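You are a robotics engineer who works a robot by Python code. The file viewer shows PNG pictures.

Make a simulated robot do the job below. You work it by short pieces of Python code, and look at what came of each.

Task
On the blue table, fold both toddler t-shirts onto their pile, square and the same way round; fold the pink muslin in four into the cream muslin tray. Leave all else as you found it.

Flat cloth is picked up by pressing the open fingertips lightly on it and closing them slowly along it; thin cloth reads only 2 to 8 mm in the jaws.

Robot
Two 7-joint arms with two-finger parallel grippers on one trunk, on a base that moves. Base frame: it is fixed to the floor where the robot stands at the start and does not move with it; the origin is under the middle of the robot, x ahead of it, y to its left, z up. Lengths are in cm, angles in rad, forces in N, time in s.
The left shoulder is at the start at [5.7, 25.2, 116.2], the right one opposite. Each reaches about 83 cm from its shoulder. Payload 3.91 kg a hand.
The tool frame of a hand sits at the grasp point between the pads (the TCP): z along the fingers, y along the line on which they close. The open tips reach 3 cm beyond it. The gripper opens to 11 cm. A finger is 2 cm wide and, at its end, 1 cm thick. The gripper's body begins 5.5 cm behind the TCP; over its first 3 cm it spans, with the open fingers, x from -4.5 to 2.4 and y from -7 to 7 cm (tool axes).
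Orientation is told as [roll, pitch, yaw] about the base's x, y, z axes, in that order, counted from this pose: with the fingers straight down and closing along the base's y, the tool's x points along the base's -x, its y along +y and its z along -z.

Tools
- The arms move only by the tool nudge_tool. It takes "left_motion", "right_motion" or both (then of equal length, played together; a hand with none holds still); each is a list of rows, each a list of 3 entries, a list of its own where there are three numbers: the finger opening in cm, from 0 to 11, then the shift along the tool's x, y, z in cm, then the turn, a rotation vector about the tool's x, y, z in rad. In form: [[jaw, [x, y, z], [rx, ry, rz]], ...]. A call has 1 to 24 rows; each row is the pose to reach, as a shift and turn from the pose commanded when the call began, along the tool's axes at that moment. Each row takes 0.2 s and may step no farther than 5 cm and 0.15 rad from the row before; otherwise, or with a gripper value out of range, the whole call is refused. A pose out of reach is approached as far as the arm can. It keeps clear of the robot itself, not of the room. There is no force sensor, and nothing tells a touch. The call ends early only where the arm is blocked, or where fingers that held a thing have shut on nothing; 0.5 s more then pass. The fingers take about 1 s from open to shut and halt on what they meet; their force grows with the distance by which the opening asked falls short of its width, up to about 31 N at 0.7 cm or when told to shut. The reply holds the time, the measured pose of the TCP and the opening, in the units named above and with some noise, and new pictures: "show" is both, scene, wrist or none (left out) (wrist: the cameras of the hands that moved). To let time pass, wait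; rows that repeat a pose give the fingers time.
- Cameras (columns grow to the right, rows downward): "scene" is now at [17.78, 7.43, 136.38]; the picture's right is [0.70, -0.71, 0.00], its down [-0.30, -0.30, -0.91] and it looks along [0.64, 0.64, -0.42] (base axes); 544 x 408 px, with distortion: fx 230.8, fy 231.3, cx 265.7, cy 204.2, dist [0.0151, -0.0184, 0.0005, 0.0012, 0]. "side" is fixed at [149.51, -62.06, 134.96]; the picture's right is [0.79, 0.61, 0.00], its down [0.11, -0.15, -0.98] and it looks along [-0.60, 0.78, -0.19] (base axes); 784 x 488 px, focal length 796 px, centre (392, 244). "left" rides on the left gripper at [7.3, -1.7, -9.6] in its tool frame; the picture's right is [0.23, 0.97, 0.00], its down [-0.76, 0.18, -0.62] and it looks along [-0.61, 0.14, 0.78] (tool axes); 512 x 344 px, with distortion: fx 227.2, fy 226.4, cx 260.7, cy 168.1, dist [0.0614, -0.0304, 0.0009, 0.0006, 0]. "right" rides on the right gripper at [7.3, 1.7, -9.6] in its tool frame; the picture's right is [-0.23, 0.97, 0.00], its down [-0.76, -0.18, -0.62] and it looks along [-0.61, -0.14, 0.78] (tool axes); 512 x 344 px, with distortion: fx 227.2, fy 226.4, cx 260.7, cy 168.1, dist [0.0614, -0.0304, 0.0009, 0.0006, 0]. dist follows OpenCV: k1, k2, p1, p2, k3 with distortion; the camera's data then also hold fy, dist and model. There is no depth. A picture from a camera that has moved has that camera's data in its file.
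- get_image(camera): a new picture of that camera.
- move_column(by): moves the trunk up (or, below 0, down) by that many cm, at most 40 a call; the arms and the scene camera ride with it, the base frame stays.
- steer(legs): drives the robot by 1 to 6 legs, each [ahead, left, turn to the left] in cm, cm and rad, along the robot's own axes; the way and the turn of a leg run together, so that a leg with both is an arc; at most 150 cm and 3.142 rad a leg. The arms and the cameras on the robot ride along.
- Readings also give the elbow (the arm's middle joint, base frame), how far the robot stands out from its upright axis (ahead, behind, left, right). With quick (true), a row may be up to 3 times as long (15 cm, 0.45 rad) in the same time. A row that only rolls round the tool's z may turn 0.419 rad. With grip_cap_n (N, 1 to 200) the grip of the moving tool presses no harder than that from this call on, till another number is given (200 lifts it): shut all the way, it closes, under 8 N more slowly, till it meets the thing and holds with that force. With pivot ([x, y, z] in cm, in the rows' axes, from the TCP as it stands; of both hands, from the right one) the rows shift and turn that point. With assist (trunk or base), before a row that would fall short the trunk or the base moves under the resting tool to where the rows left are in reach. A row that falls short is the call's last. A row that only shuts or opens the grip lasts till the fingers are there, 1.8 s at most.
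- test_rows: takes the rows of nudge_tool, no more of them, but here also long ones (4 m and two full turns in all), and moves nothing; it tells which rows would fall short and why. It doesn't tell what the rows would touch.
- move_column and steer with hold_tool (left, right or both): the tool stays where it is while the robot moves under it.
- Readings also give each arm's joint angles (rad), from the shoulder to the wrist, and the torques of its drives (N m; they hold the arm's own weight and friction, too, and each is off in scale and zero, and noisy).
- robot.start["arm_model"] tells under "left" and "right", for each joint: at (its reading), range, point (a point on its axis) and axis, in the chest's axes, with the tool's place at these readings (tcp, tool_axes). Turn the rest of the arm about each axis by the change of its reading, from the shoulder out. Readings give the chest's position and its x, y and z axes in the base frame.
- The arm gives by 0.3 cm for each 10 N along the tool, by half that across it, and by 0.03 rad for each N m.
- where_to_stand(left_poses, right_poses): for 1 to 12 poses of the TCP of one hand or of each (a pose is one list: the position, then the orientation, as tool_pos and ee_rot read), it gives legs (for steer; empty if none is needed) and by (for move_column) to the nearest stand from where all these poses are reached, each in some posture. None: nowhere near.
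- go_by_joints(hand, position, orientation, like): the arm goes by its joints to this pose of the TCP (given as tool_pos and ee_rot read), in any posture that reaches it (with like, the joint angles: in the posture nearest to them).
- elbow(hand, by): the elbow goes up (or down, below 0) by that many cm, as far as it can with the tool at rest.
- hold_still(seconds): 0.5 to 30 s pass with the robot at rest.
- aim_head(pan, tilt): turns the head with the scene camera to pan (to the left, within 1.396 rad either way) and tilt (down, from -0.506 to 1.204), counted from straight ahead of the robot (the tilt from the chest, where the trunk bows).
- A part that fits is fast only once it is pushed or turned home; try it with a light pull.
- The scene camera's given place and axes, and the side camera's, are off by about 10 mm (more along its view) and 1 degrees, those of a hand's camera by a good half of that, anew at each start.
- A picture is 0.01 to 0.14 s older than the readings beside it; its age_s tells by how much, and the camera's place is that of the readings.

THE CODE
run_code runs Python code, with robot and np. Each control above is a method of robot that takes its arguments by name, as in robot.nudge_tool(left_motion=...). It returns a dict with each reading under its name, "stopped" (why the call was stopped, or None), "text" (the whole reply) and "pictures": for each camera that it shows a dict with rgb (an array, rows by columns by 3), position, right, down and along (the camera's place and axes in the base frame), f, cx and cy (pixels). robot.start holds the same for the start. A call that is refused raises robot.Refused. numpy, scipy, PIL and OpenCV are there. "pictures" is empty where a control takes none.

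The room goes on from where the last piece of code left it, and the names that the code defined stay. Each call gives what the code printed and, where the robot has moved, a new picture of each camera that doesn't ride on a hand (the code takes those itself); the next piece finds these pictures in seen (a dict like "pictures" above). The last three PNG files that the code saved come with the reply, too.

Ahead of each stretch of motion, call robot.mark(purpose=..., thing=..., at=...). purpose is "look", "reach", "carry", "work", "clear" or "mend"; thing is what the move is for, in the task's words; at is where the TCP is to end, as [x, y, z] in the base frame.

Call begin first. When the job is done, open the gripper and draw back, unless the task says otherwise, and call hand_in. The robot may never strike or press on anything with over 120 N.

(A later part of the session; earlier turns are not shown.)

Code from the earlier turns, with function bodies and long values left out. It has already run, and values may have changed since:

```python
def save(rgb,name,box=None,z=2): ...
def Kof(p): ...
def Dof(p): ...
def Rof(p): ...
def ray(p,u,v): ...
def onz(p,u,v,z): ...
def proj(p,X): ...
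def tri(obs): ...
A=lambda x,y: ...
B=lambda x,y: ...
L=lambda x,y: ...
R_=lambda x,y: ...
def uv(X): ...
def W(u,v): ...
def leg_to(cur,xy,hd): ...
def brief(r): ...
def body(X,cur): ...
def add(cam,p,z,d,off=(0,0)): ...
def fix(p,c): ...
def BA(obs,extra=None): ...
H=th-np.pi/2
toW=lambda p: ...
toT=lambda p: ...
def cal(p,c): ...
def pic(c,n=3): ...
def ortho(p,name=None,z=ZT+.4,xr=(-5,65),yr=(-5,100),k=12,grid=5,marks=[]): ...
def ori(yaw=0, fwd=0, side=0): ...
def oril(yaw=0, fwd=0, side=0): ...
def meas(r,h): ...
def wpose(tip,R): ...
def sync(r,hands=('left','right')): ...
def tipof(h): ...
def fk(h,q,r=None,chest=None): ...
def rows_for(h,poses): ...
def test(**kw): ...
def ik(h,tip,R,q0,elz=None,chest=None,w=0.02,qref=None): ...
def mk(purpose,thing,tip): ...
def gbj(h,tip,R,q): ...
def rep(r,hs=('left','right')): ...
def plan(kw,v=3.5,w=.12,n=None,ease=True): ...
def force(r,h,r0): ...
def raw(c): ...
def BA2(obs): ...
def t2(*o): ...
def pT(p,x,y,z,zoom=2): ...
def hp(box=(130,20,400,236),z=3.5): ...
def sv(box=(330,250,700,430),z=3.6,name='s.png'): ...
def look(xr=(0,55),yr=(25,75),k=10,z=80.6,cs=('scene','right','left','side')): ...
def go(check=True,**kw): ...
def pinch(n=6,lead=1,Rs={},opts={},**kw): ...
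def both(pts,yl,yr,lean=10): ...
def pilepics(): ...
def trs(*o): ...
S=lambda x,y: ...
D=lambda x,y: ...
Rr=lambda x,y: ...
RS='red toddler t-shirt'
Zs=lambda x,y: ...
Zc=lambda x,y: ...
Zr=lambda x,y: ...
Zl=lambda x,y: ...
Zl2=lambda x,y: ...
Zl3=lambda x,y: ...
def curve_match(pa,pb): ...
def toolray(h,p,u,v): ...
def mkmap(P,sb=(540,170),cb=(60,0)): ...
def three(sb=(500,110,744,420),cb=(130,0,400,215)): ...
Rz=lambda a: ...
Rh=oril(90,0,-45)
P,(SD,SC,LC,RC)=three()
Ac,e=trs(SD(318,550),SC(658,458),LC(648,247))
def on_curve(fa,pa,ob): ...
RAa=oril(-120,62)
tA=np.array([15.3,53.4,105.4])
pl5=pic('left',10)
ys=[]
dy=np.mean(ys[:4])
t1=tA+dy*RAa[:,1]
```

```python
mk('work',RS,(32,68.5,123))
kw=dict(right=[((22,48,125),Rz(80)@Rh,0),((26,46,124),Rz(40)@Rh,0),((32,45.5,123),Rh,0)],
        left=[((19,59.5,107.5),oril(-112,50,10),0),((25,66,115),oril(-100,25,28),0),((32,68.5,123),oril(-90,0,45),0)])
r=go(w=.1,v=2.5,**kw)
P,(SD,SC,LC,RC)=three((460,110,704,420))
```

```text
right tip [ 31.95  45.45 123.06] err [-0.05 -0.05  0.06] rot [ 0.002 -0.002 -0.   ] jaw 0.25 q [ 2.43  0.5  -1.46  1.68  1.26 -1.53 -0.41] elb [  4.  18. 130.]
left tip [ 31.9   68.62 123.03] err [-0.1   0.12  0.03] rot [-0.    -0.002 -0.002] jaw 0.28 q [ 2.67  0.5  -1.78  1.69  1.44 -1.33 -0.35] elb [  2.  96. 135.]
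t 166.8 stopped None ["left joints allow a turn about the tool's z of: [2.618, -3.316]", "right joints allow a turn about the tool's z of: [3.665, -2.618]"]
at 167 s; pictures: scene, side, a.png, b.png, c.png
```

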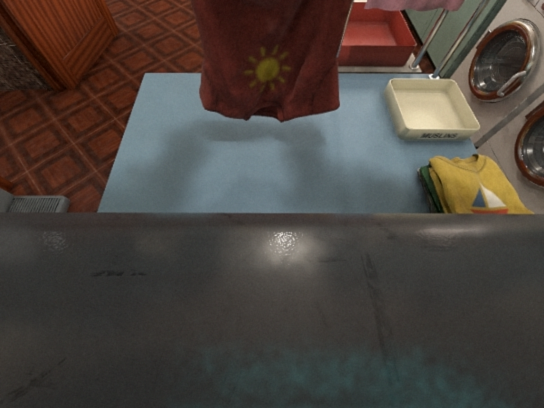

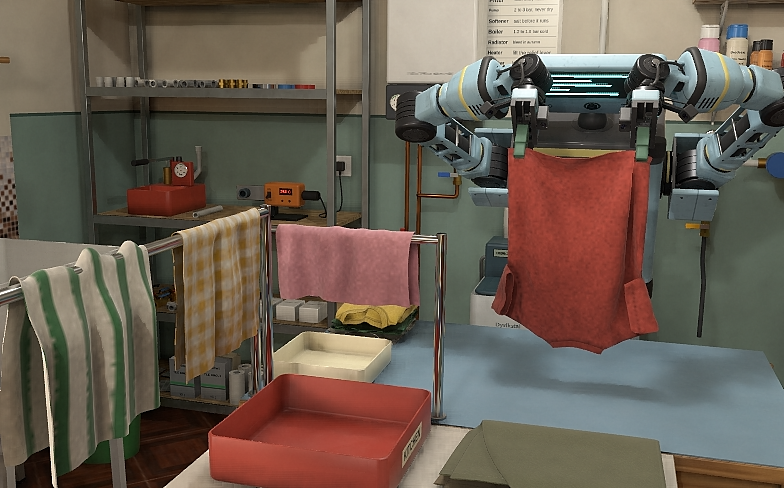

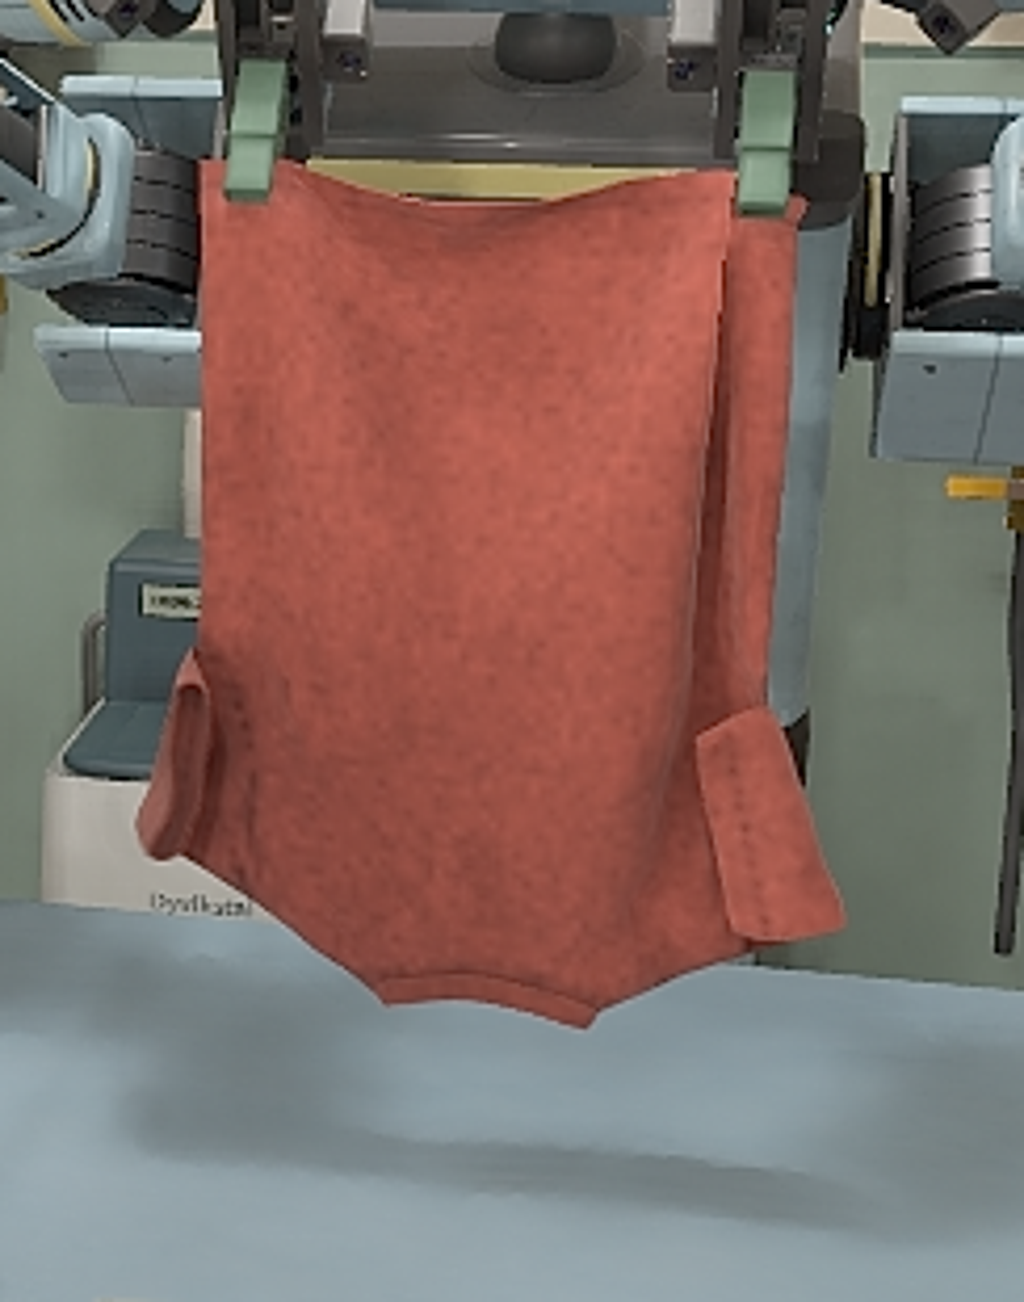

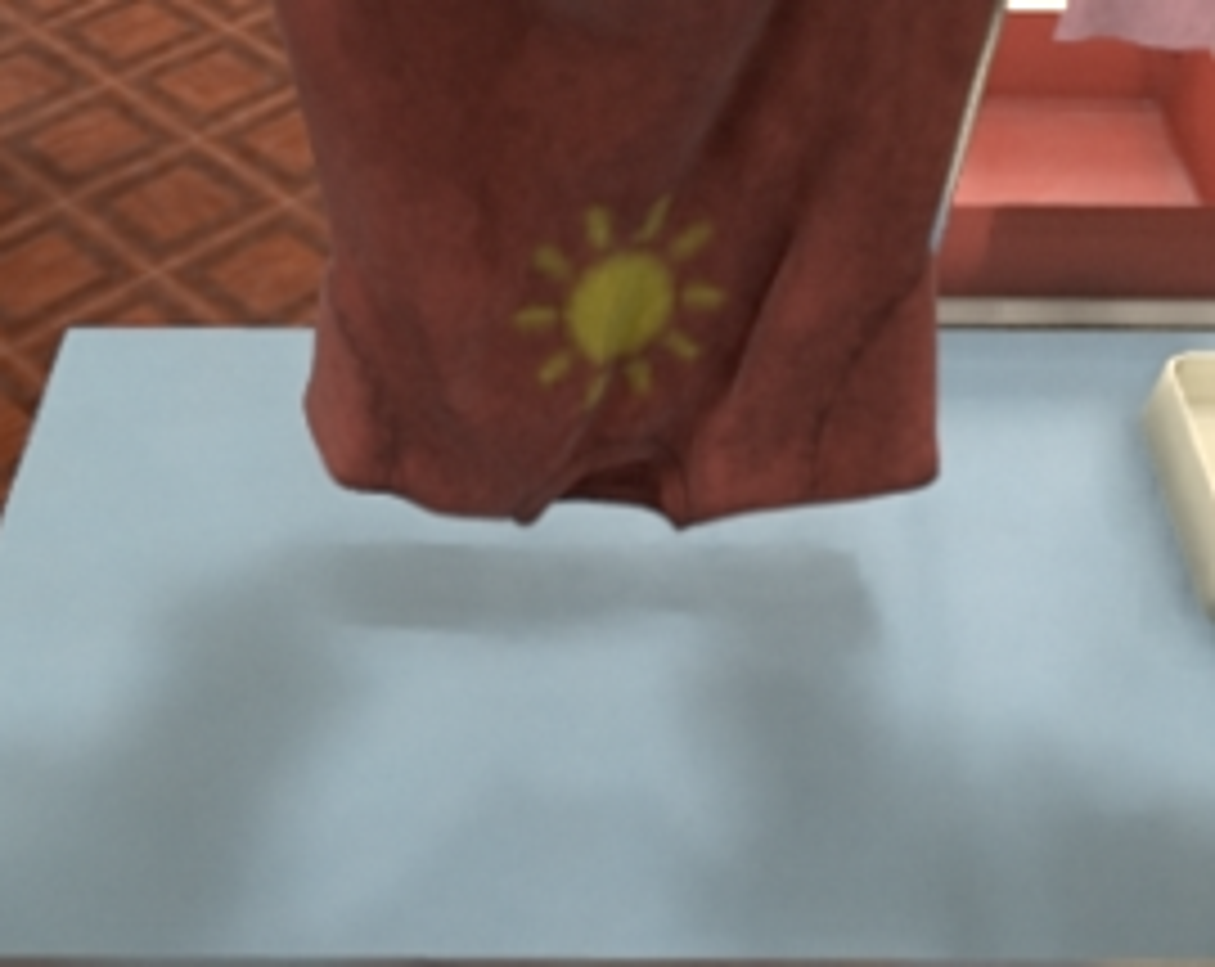

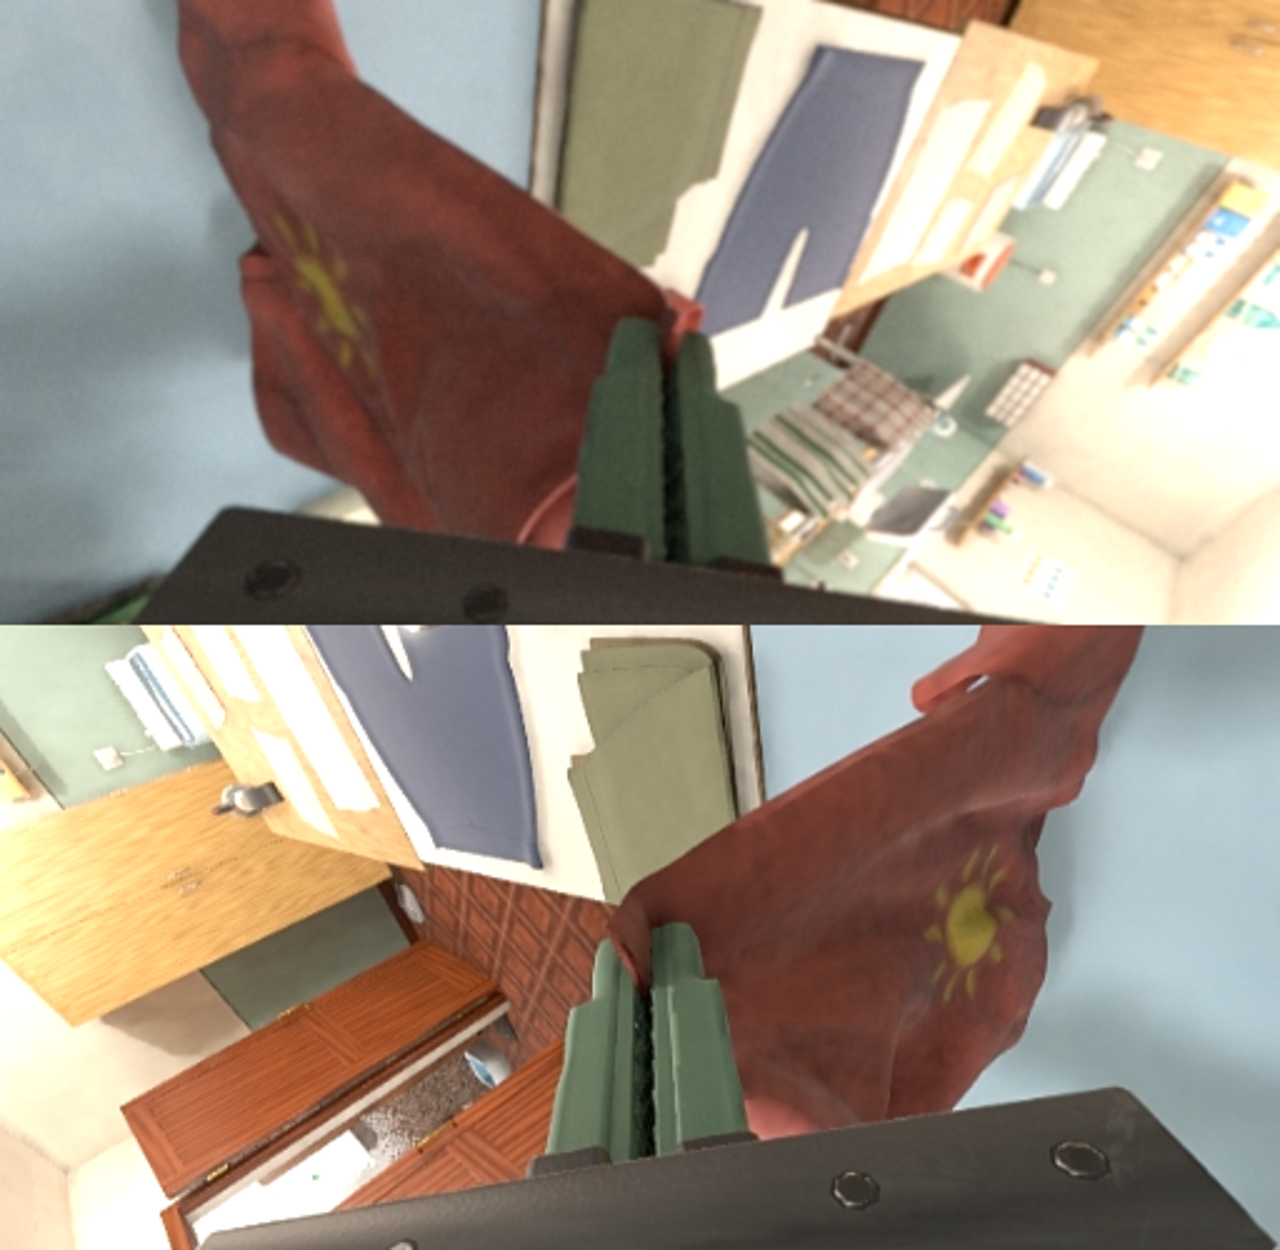

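```python
def lay(pts,yl,yr):
    return dict(left=[((x,yl,z),oril(-90,0,a),j) for x,z,a,j in pts],right=[((x,yr,z),oril(90,0,-a),j) for x,z,a,j in pts])
mk('work',RS,(9.4,70,81.6))
r=go(v=2.6,**lay([(41,122.5,50,0),(49,120.5,55,0)],69.8,44.1))
P,(SD,SC,LC,RC)=three((440,110,684,440))
print(force(r,'left',r),trs(SD(400,1100),SC(660,400)) if 0 else '')
```

```text
left tip [ 48.9   69.93 120.55] err [-0.1   0.13  0.05] rot [0.004 0.003 0.003] jaw 0.28 q [ 2.44  0.3  -1.84  1.11  1.26 -1.01 -0.6 ] elb [  7.  89. 129.]
right tip [ 48.98  44.1  120.6 ] err [-0.02  0.    0.1 ] rot [ 0.002  0.002 -0.002] jaw 0.25 q [ 2.27  0.3  -1.52  1.08  1.04 -1.14 -0.7 ] elb [  8.  25. 125.]
t 169.4 stopped None ["left joints allow a turn about the tool's z of: [2.443, -4.538]", "right joints allow a turn about the tool's z of: [4.538, -2.269]"]
[-0. -0. -0.]
at 170 s; pictures: scene, side, a.png, b.png, c.png
```

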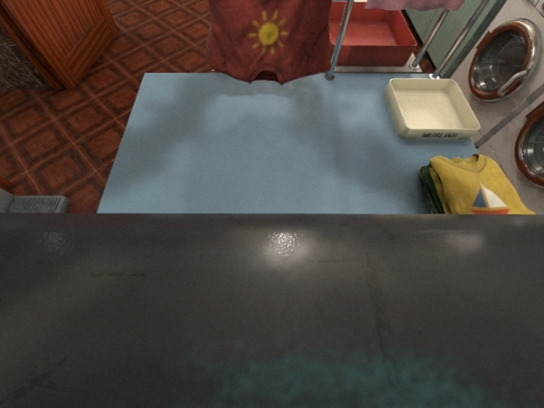

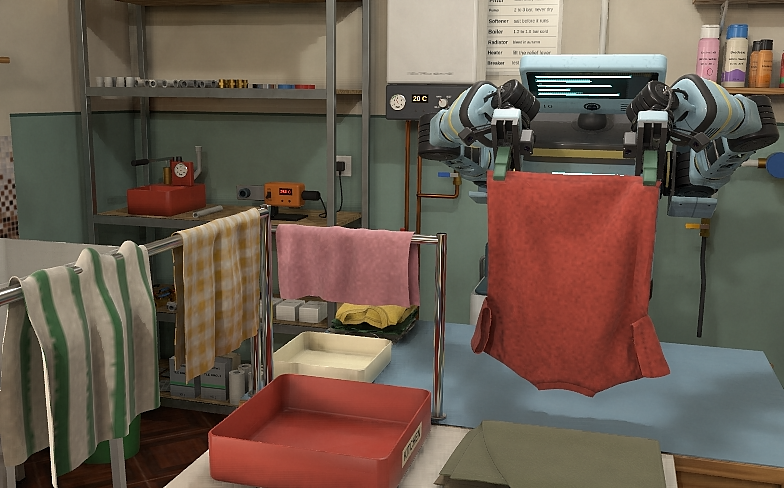

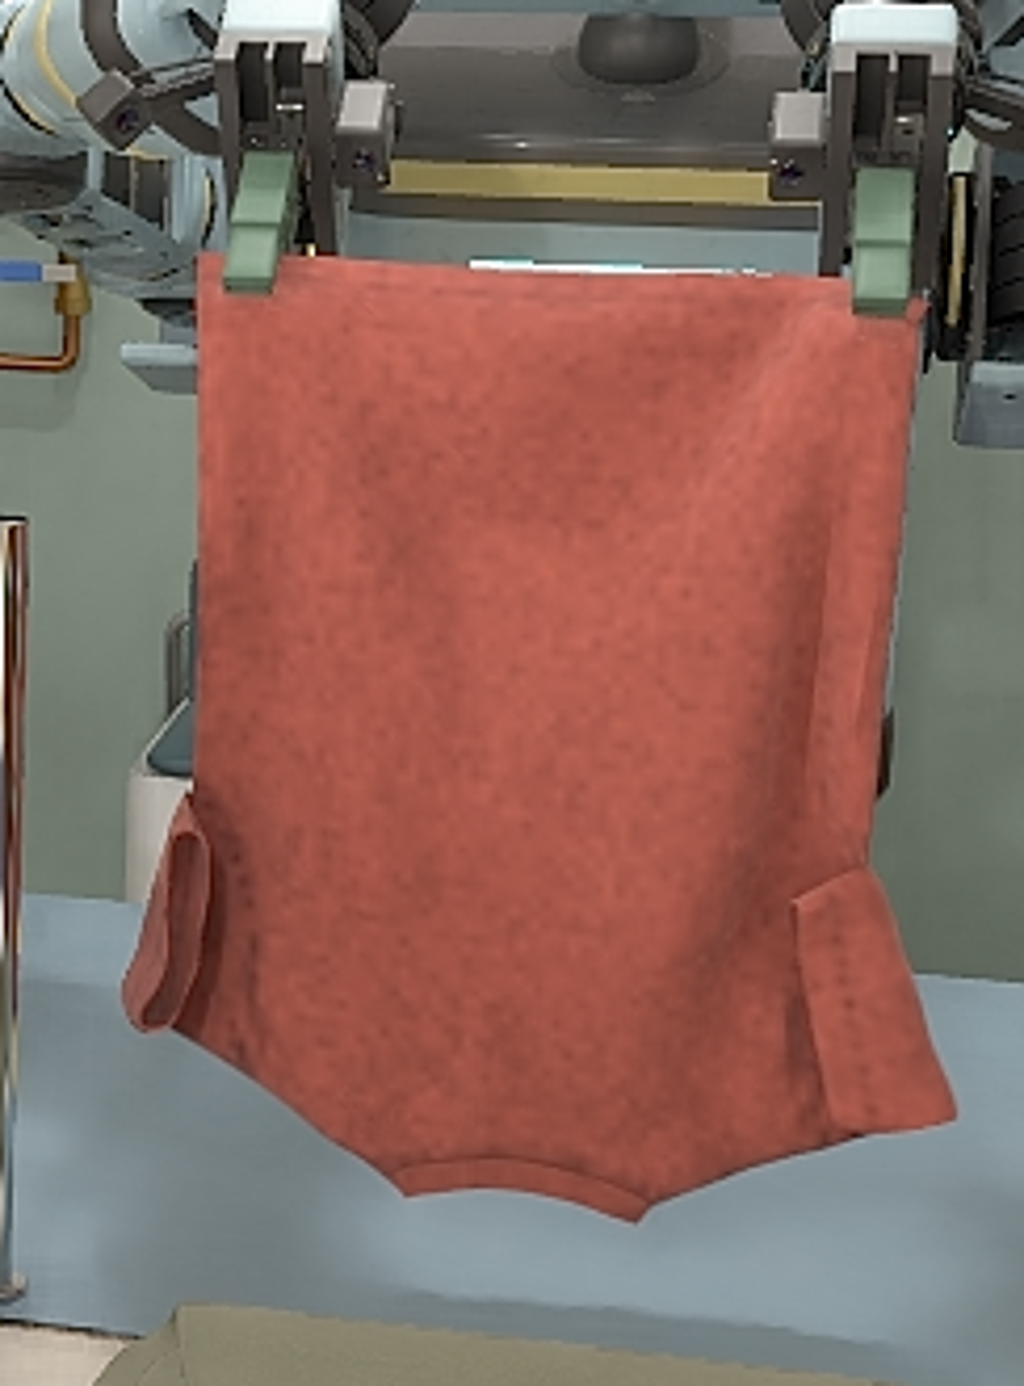

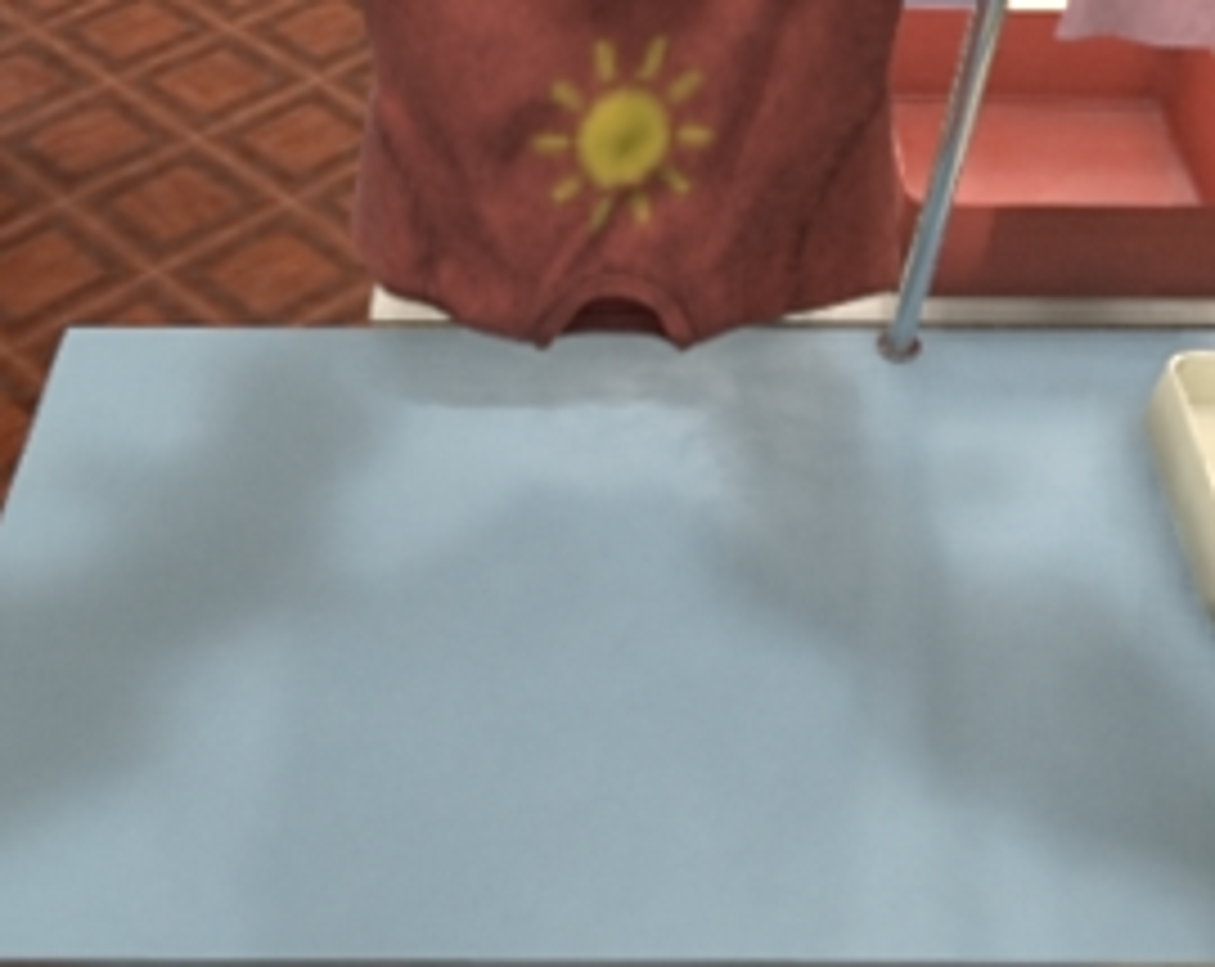

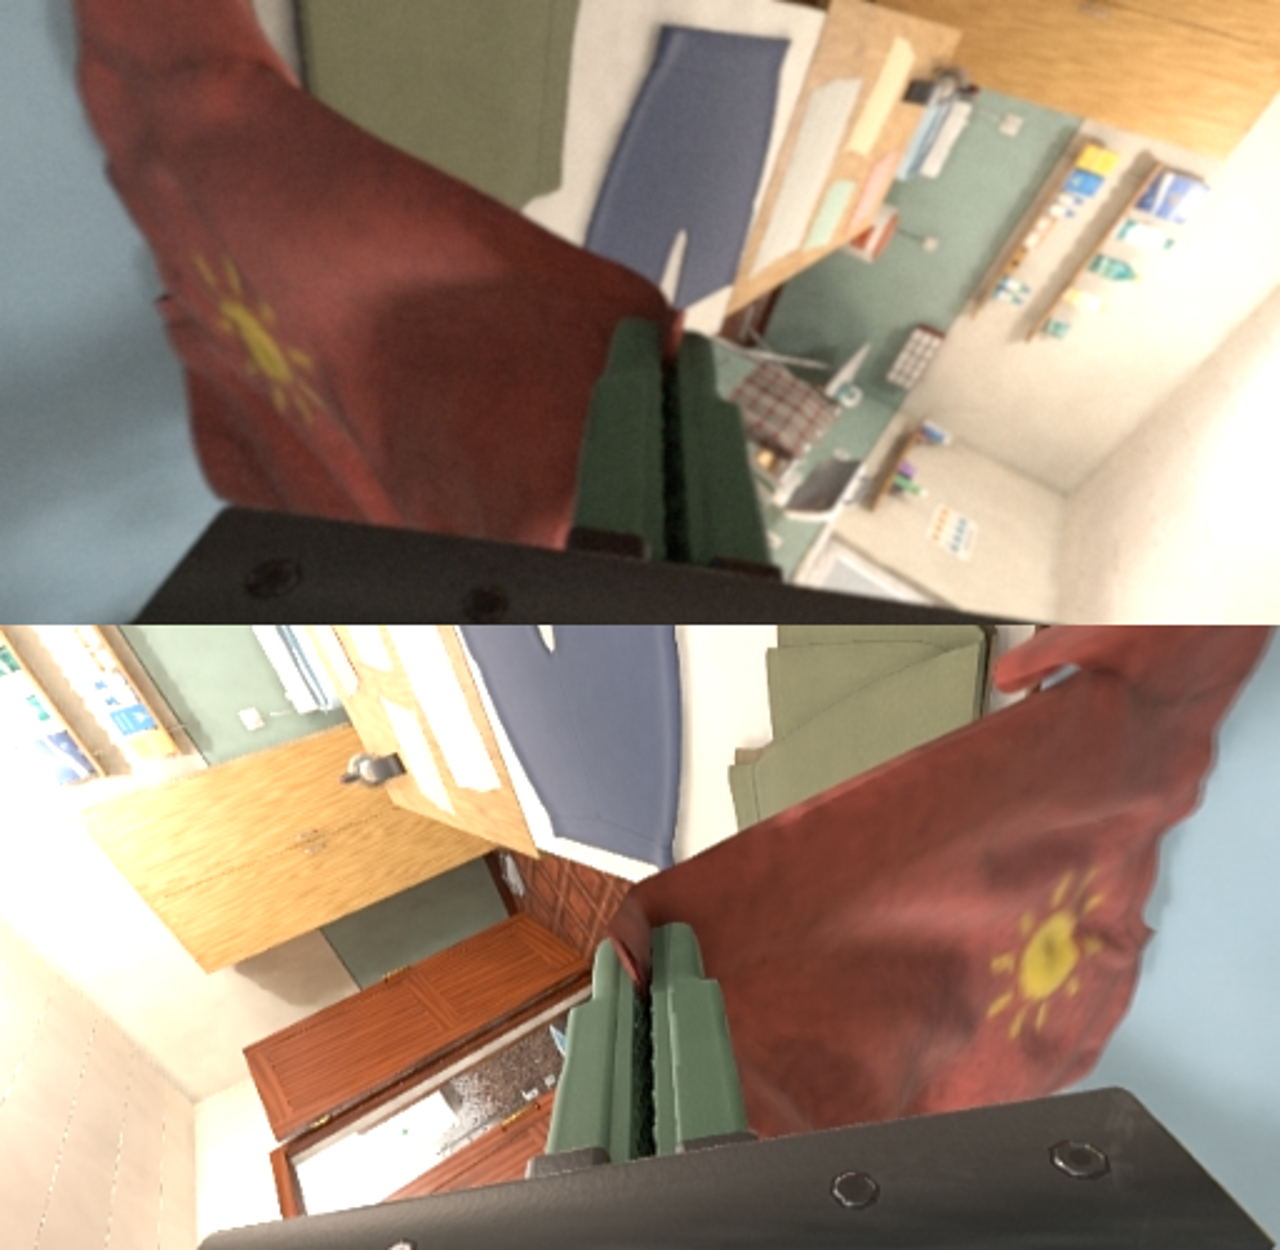

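```python
cR_,cL_=trs(SD(408,1196),SC(685,352)),trs(SD(637,1223),SC(542,352));print(cR_,cL_)
zc=(cR_[0][2]+cL_[0][2])/2;Lh=120.55-zc;print(Lh)
z0=80+Lh
r=go(v=2.7,**lay([(48.8,z0+.8,54,0),(44,z0-1.8,52,0),(36,z0-7.8,50,0),(27,z0-15.5,48,0),(18,91.5,46,0),(12,84.8,45,0),(9.4,81.7,45,0)],69.6,44.2))
look(xr=(0,58),yr=(28,86),k=10);sv((440,280,740,440),4.5);
```

```text
(array([51.6, 52.4, 83.6]), [0.1, 0.1]) (array([51.7, 61.6, 83.6]), [0.1, 0.1])
36.95
left tip [ 9.38 69.64 81.72] err [-0.02  0.04  0.02] rot [-0.004 -0.004 -0.002] jaw 0.28 q [ 1.88  0.41 -2.31  2.43  0.26 -1.69  0.73] elb [  8.  93. 111.]
right tip [ 9.33 44.24 81.8 ] err [-0.07  0.04  0.1 ] rot [ 0.    -0.002  0.002] jaw 0.25 q [ 1.66  0.56 -2.08  2.43  0.15 -1.73  0.45] elb [  4.  16. 105.]
t 177.3 stopped None ["left joints allow a turn about the tool's z of: [4.014, -4.189]", "right joints allow a turn about the tool's z of: [4.189, -4.014]"]
at 178 s; pictures: scene, side, t.png, s.png
```

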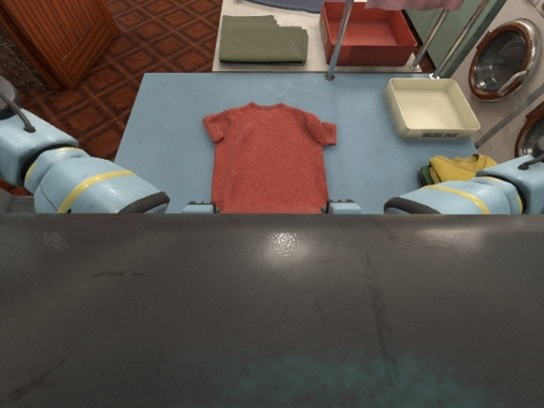

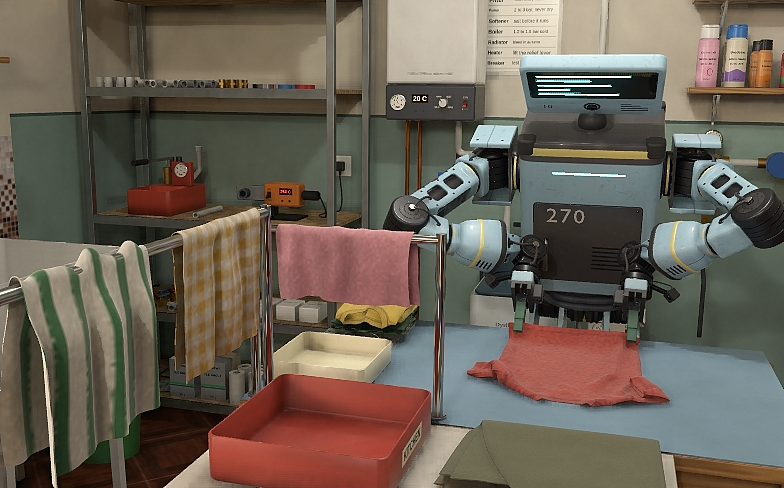

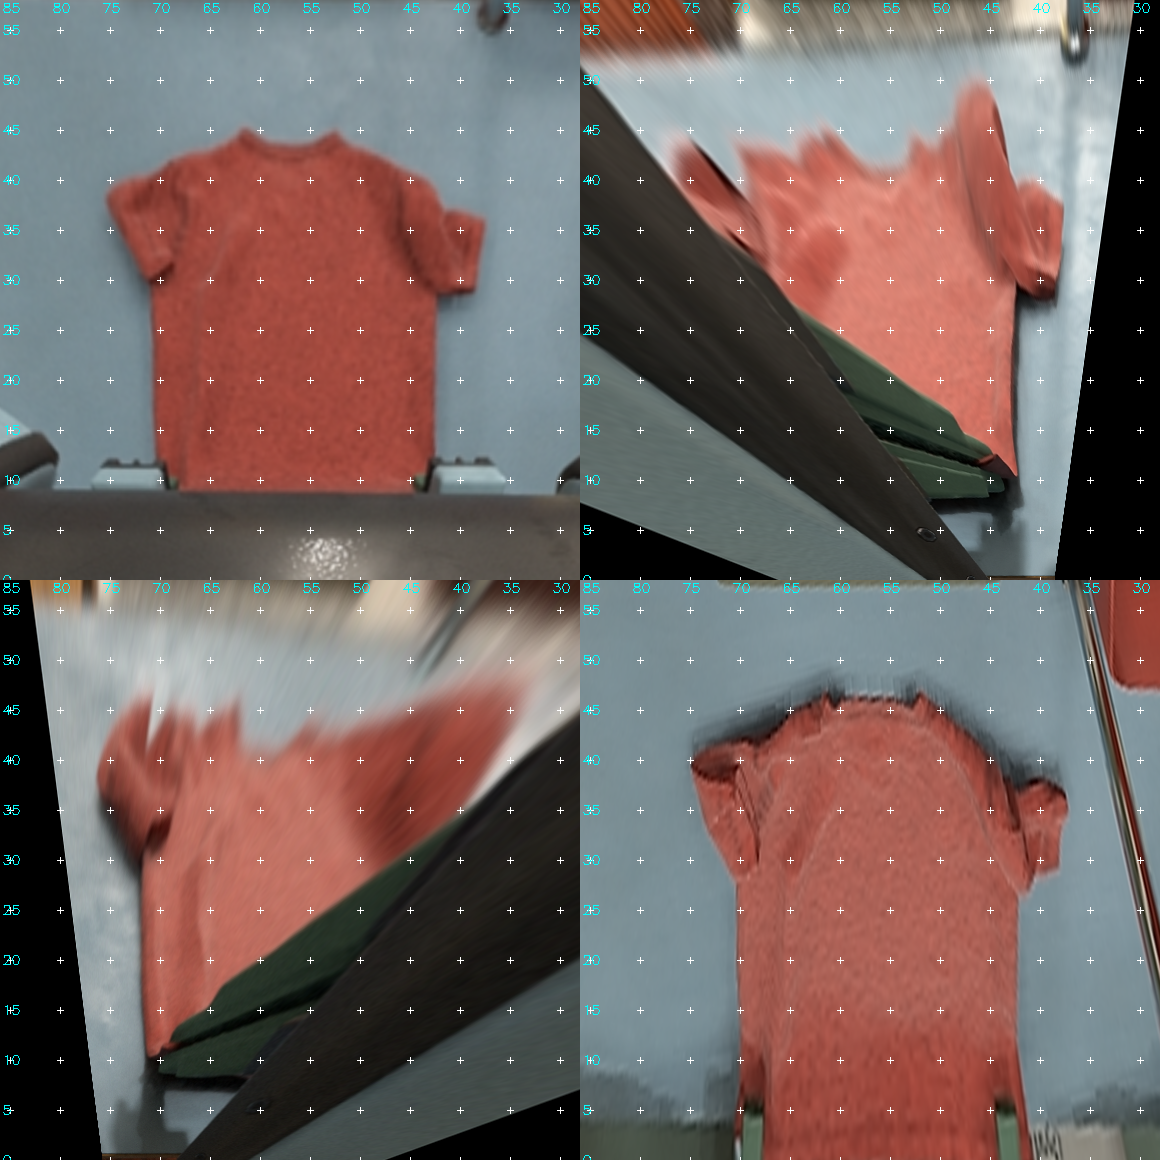

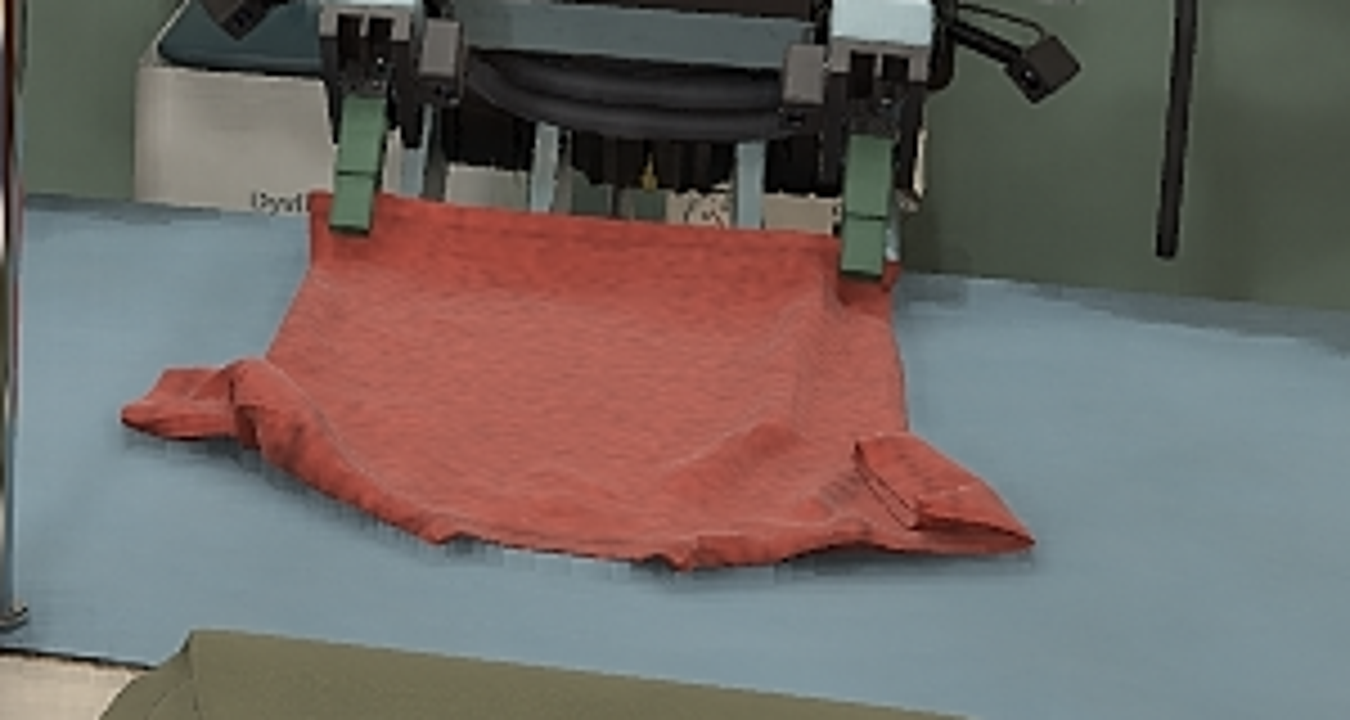

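```python
mk('clear',RS,(25,70,91))
kw=lay([(9.2,81.4,45,0),(9.0,81.9,42,2.0),(6.5,81.6,30,2.0),(4.5,82.5,18,2.0),(5,87,8,2.2)],69.6,44.2)
kw['left']+=[((14,71,91),oril(-50,5),2.2),((24,68,91),ori(0,20),2.2)]
kw['right']+=[((5,53,89),oril(50,3),2.6),((2,66,88),ori(0),3)]
r=go(n=[1,2,2,2,2,6,8],ease=False,**kw)
r=robot.steer(legs=[[7.5,0,0]]);sync(r);rep(r);print(toT(np.r_[r['robot x, y, heading'][:2],0]),r['robot x, y, heading'][2]-H)
look(xr=(0,52),yr=(34,86),k=12);sv((440,280,740,440),4.5);hp((0,0,512,260),1.6);
```

```text
left tip [24.   68.04 91.04] err [-0.    0.04  0.04] rot [ 0.    -0.002  0.001] jaw 2.27 q [ 2.12  0.54 -1.86  1.91  1.24 -1.27  1.46] elb [  7.  97. 119.]
right tip [ 1.95 66.03 88.05] err [-0.05  0.03  0.05] rot [-0.    -0.003 -0.   ] jaw 2.91 q [ 1.71 -0.04 -1.54  1.88  1.31 -1.7   1.89] elb [  9.  36. 107.]
t 182.6 stopped None ["left joints allow a turn about the tool's z of: [4.538, -1.571]", "right joints allow a turn about the tool's z of: [1.222, -4.887]"]
left tip [31.5  67.84 91.06] err [0. 0. 0.] rot [0. 0. 0.] jaw 2.27 q [ 2.12  0.54 -1.86  1.91  1.24 -1.27  1.46] elb [ 15.  96. 119.]
right tip [ 9.47 65.86 88.06] err [0. 0. 0.] rot [0. 0. 0.] jaw 2.91 q [ 1.71 -0.04 -1.54  1.88  1.31 -1.7   1.89] elb [ 16.  36. 107.]
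t 184.2 stopped None []
[-20.808  56.815   0.   ] -0.012412096399838868
at 184 s; pictures: scene, side, t.png, s.png, h.png
```

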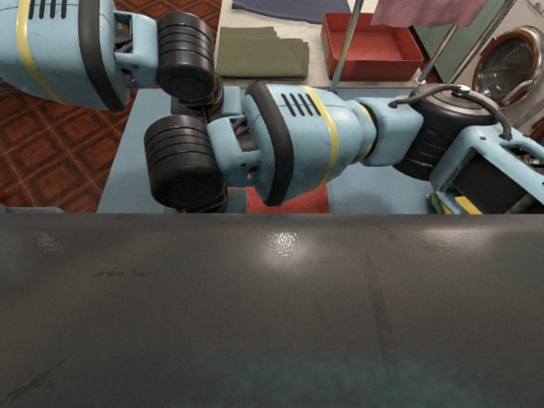

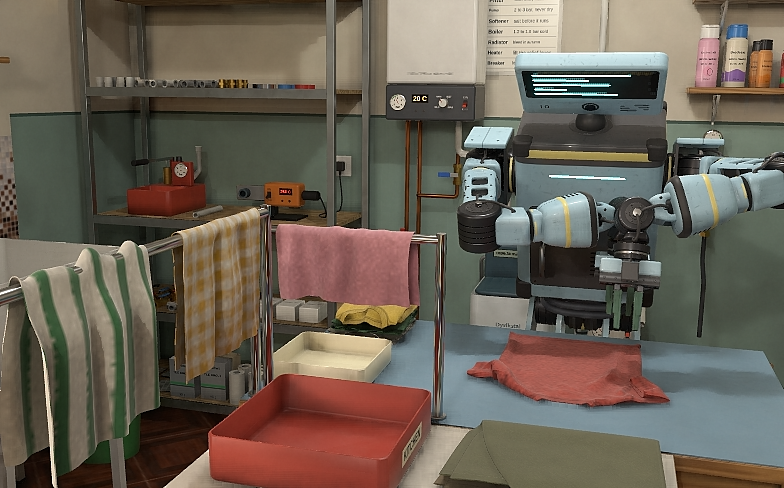

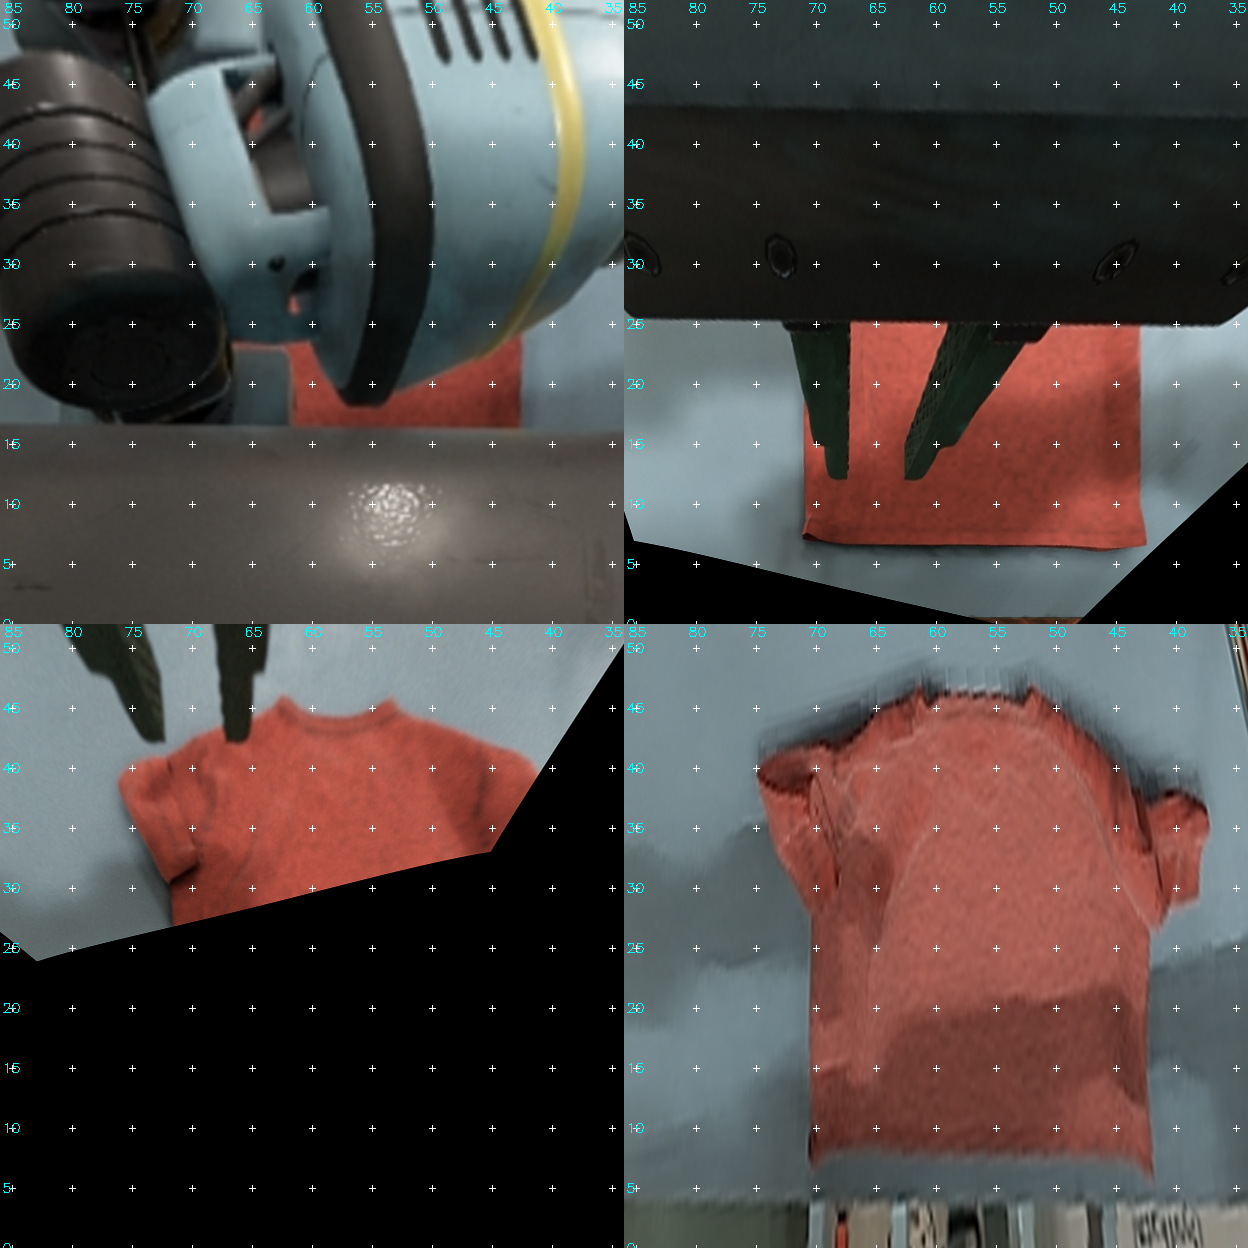

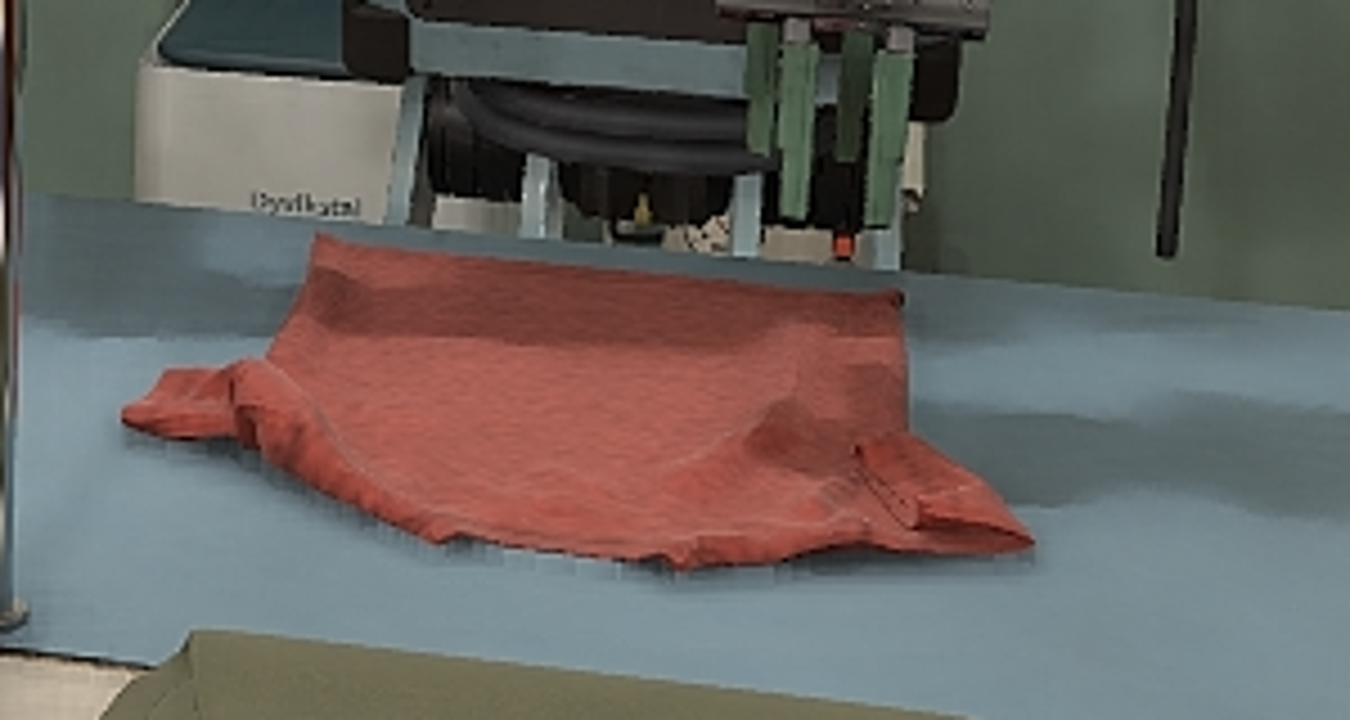

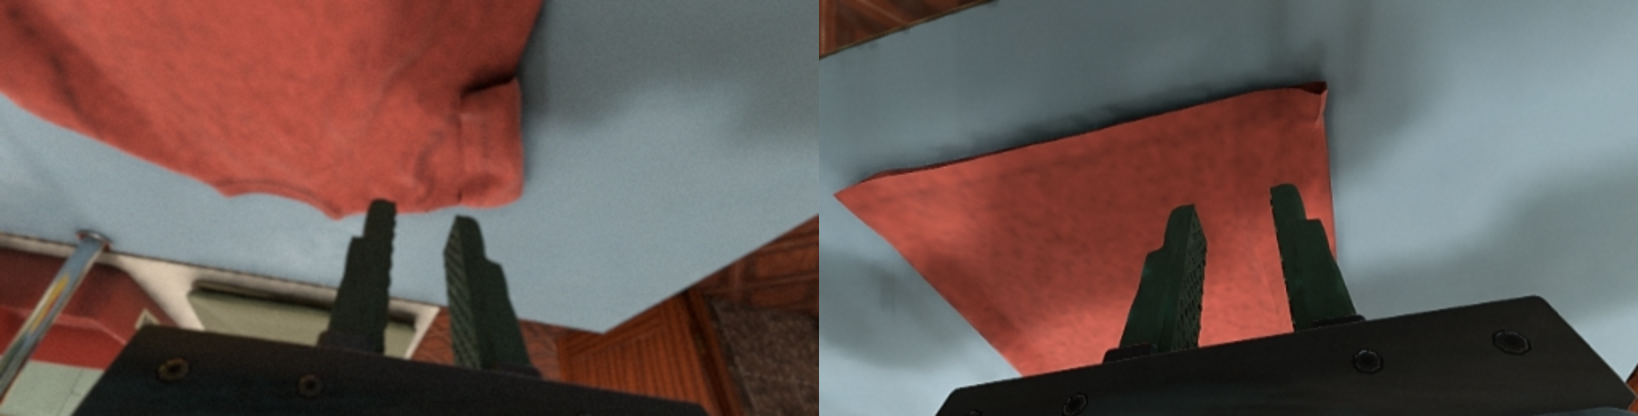

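```python
import inspect
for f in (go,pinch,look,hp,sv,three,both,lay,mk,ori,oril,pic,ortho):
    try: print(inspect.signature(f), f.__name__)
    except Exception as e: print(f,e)
look((0,55),(30,85),12,80.5)
```

```text
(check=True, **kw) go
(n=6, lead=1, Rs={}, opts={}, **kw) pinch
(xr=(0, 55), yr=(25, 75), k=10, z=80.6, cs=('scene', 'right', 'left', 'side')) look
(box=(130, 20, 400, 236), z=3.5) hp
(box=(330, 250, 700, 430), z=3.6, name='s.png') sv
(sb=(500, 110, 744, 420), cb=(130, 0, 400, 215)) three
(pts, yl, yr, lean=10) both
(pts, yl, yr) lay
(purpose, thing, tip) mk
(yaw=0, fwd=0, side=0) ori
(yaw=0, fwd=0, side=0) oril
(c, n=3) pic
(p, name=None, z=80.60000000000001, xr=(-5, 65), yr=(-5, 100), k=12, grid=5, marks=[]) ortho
at 184 s; pictures: t.png
```

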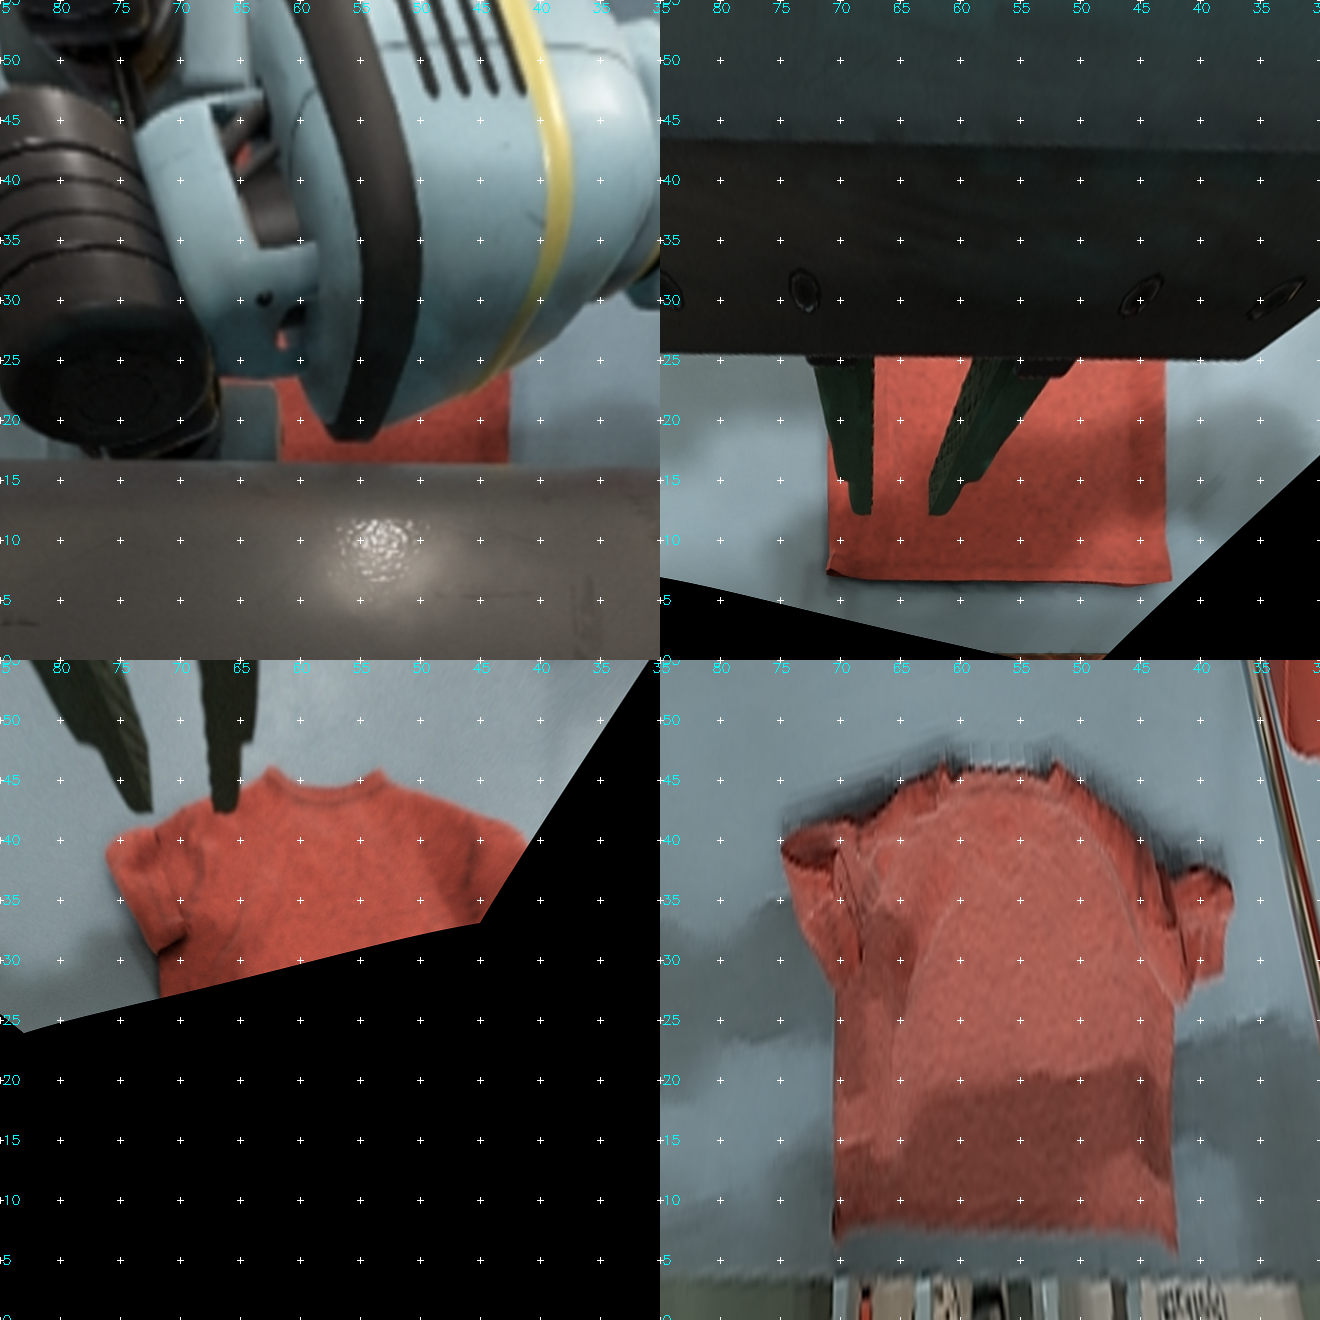

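```python
sv((330,250,700,430),3.6)
p=pic('left'); save(p['rgb'],'l.png',None,2.5)
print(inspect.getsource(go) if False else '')
print(tipof('left'),tipof('right'))
```

```text
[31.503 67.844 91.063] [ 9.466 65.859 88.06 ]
at 184 s; pictures: s.png, l.png
```

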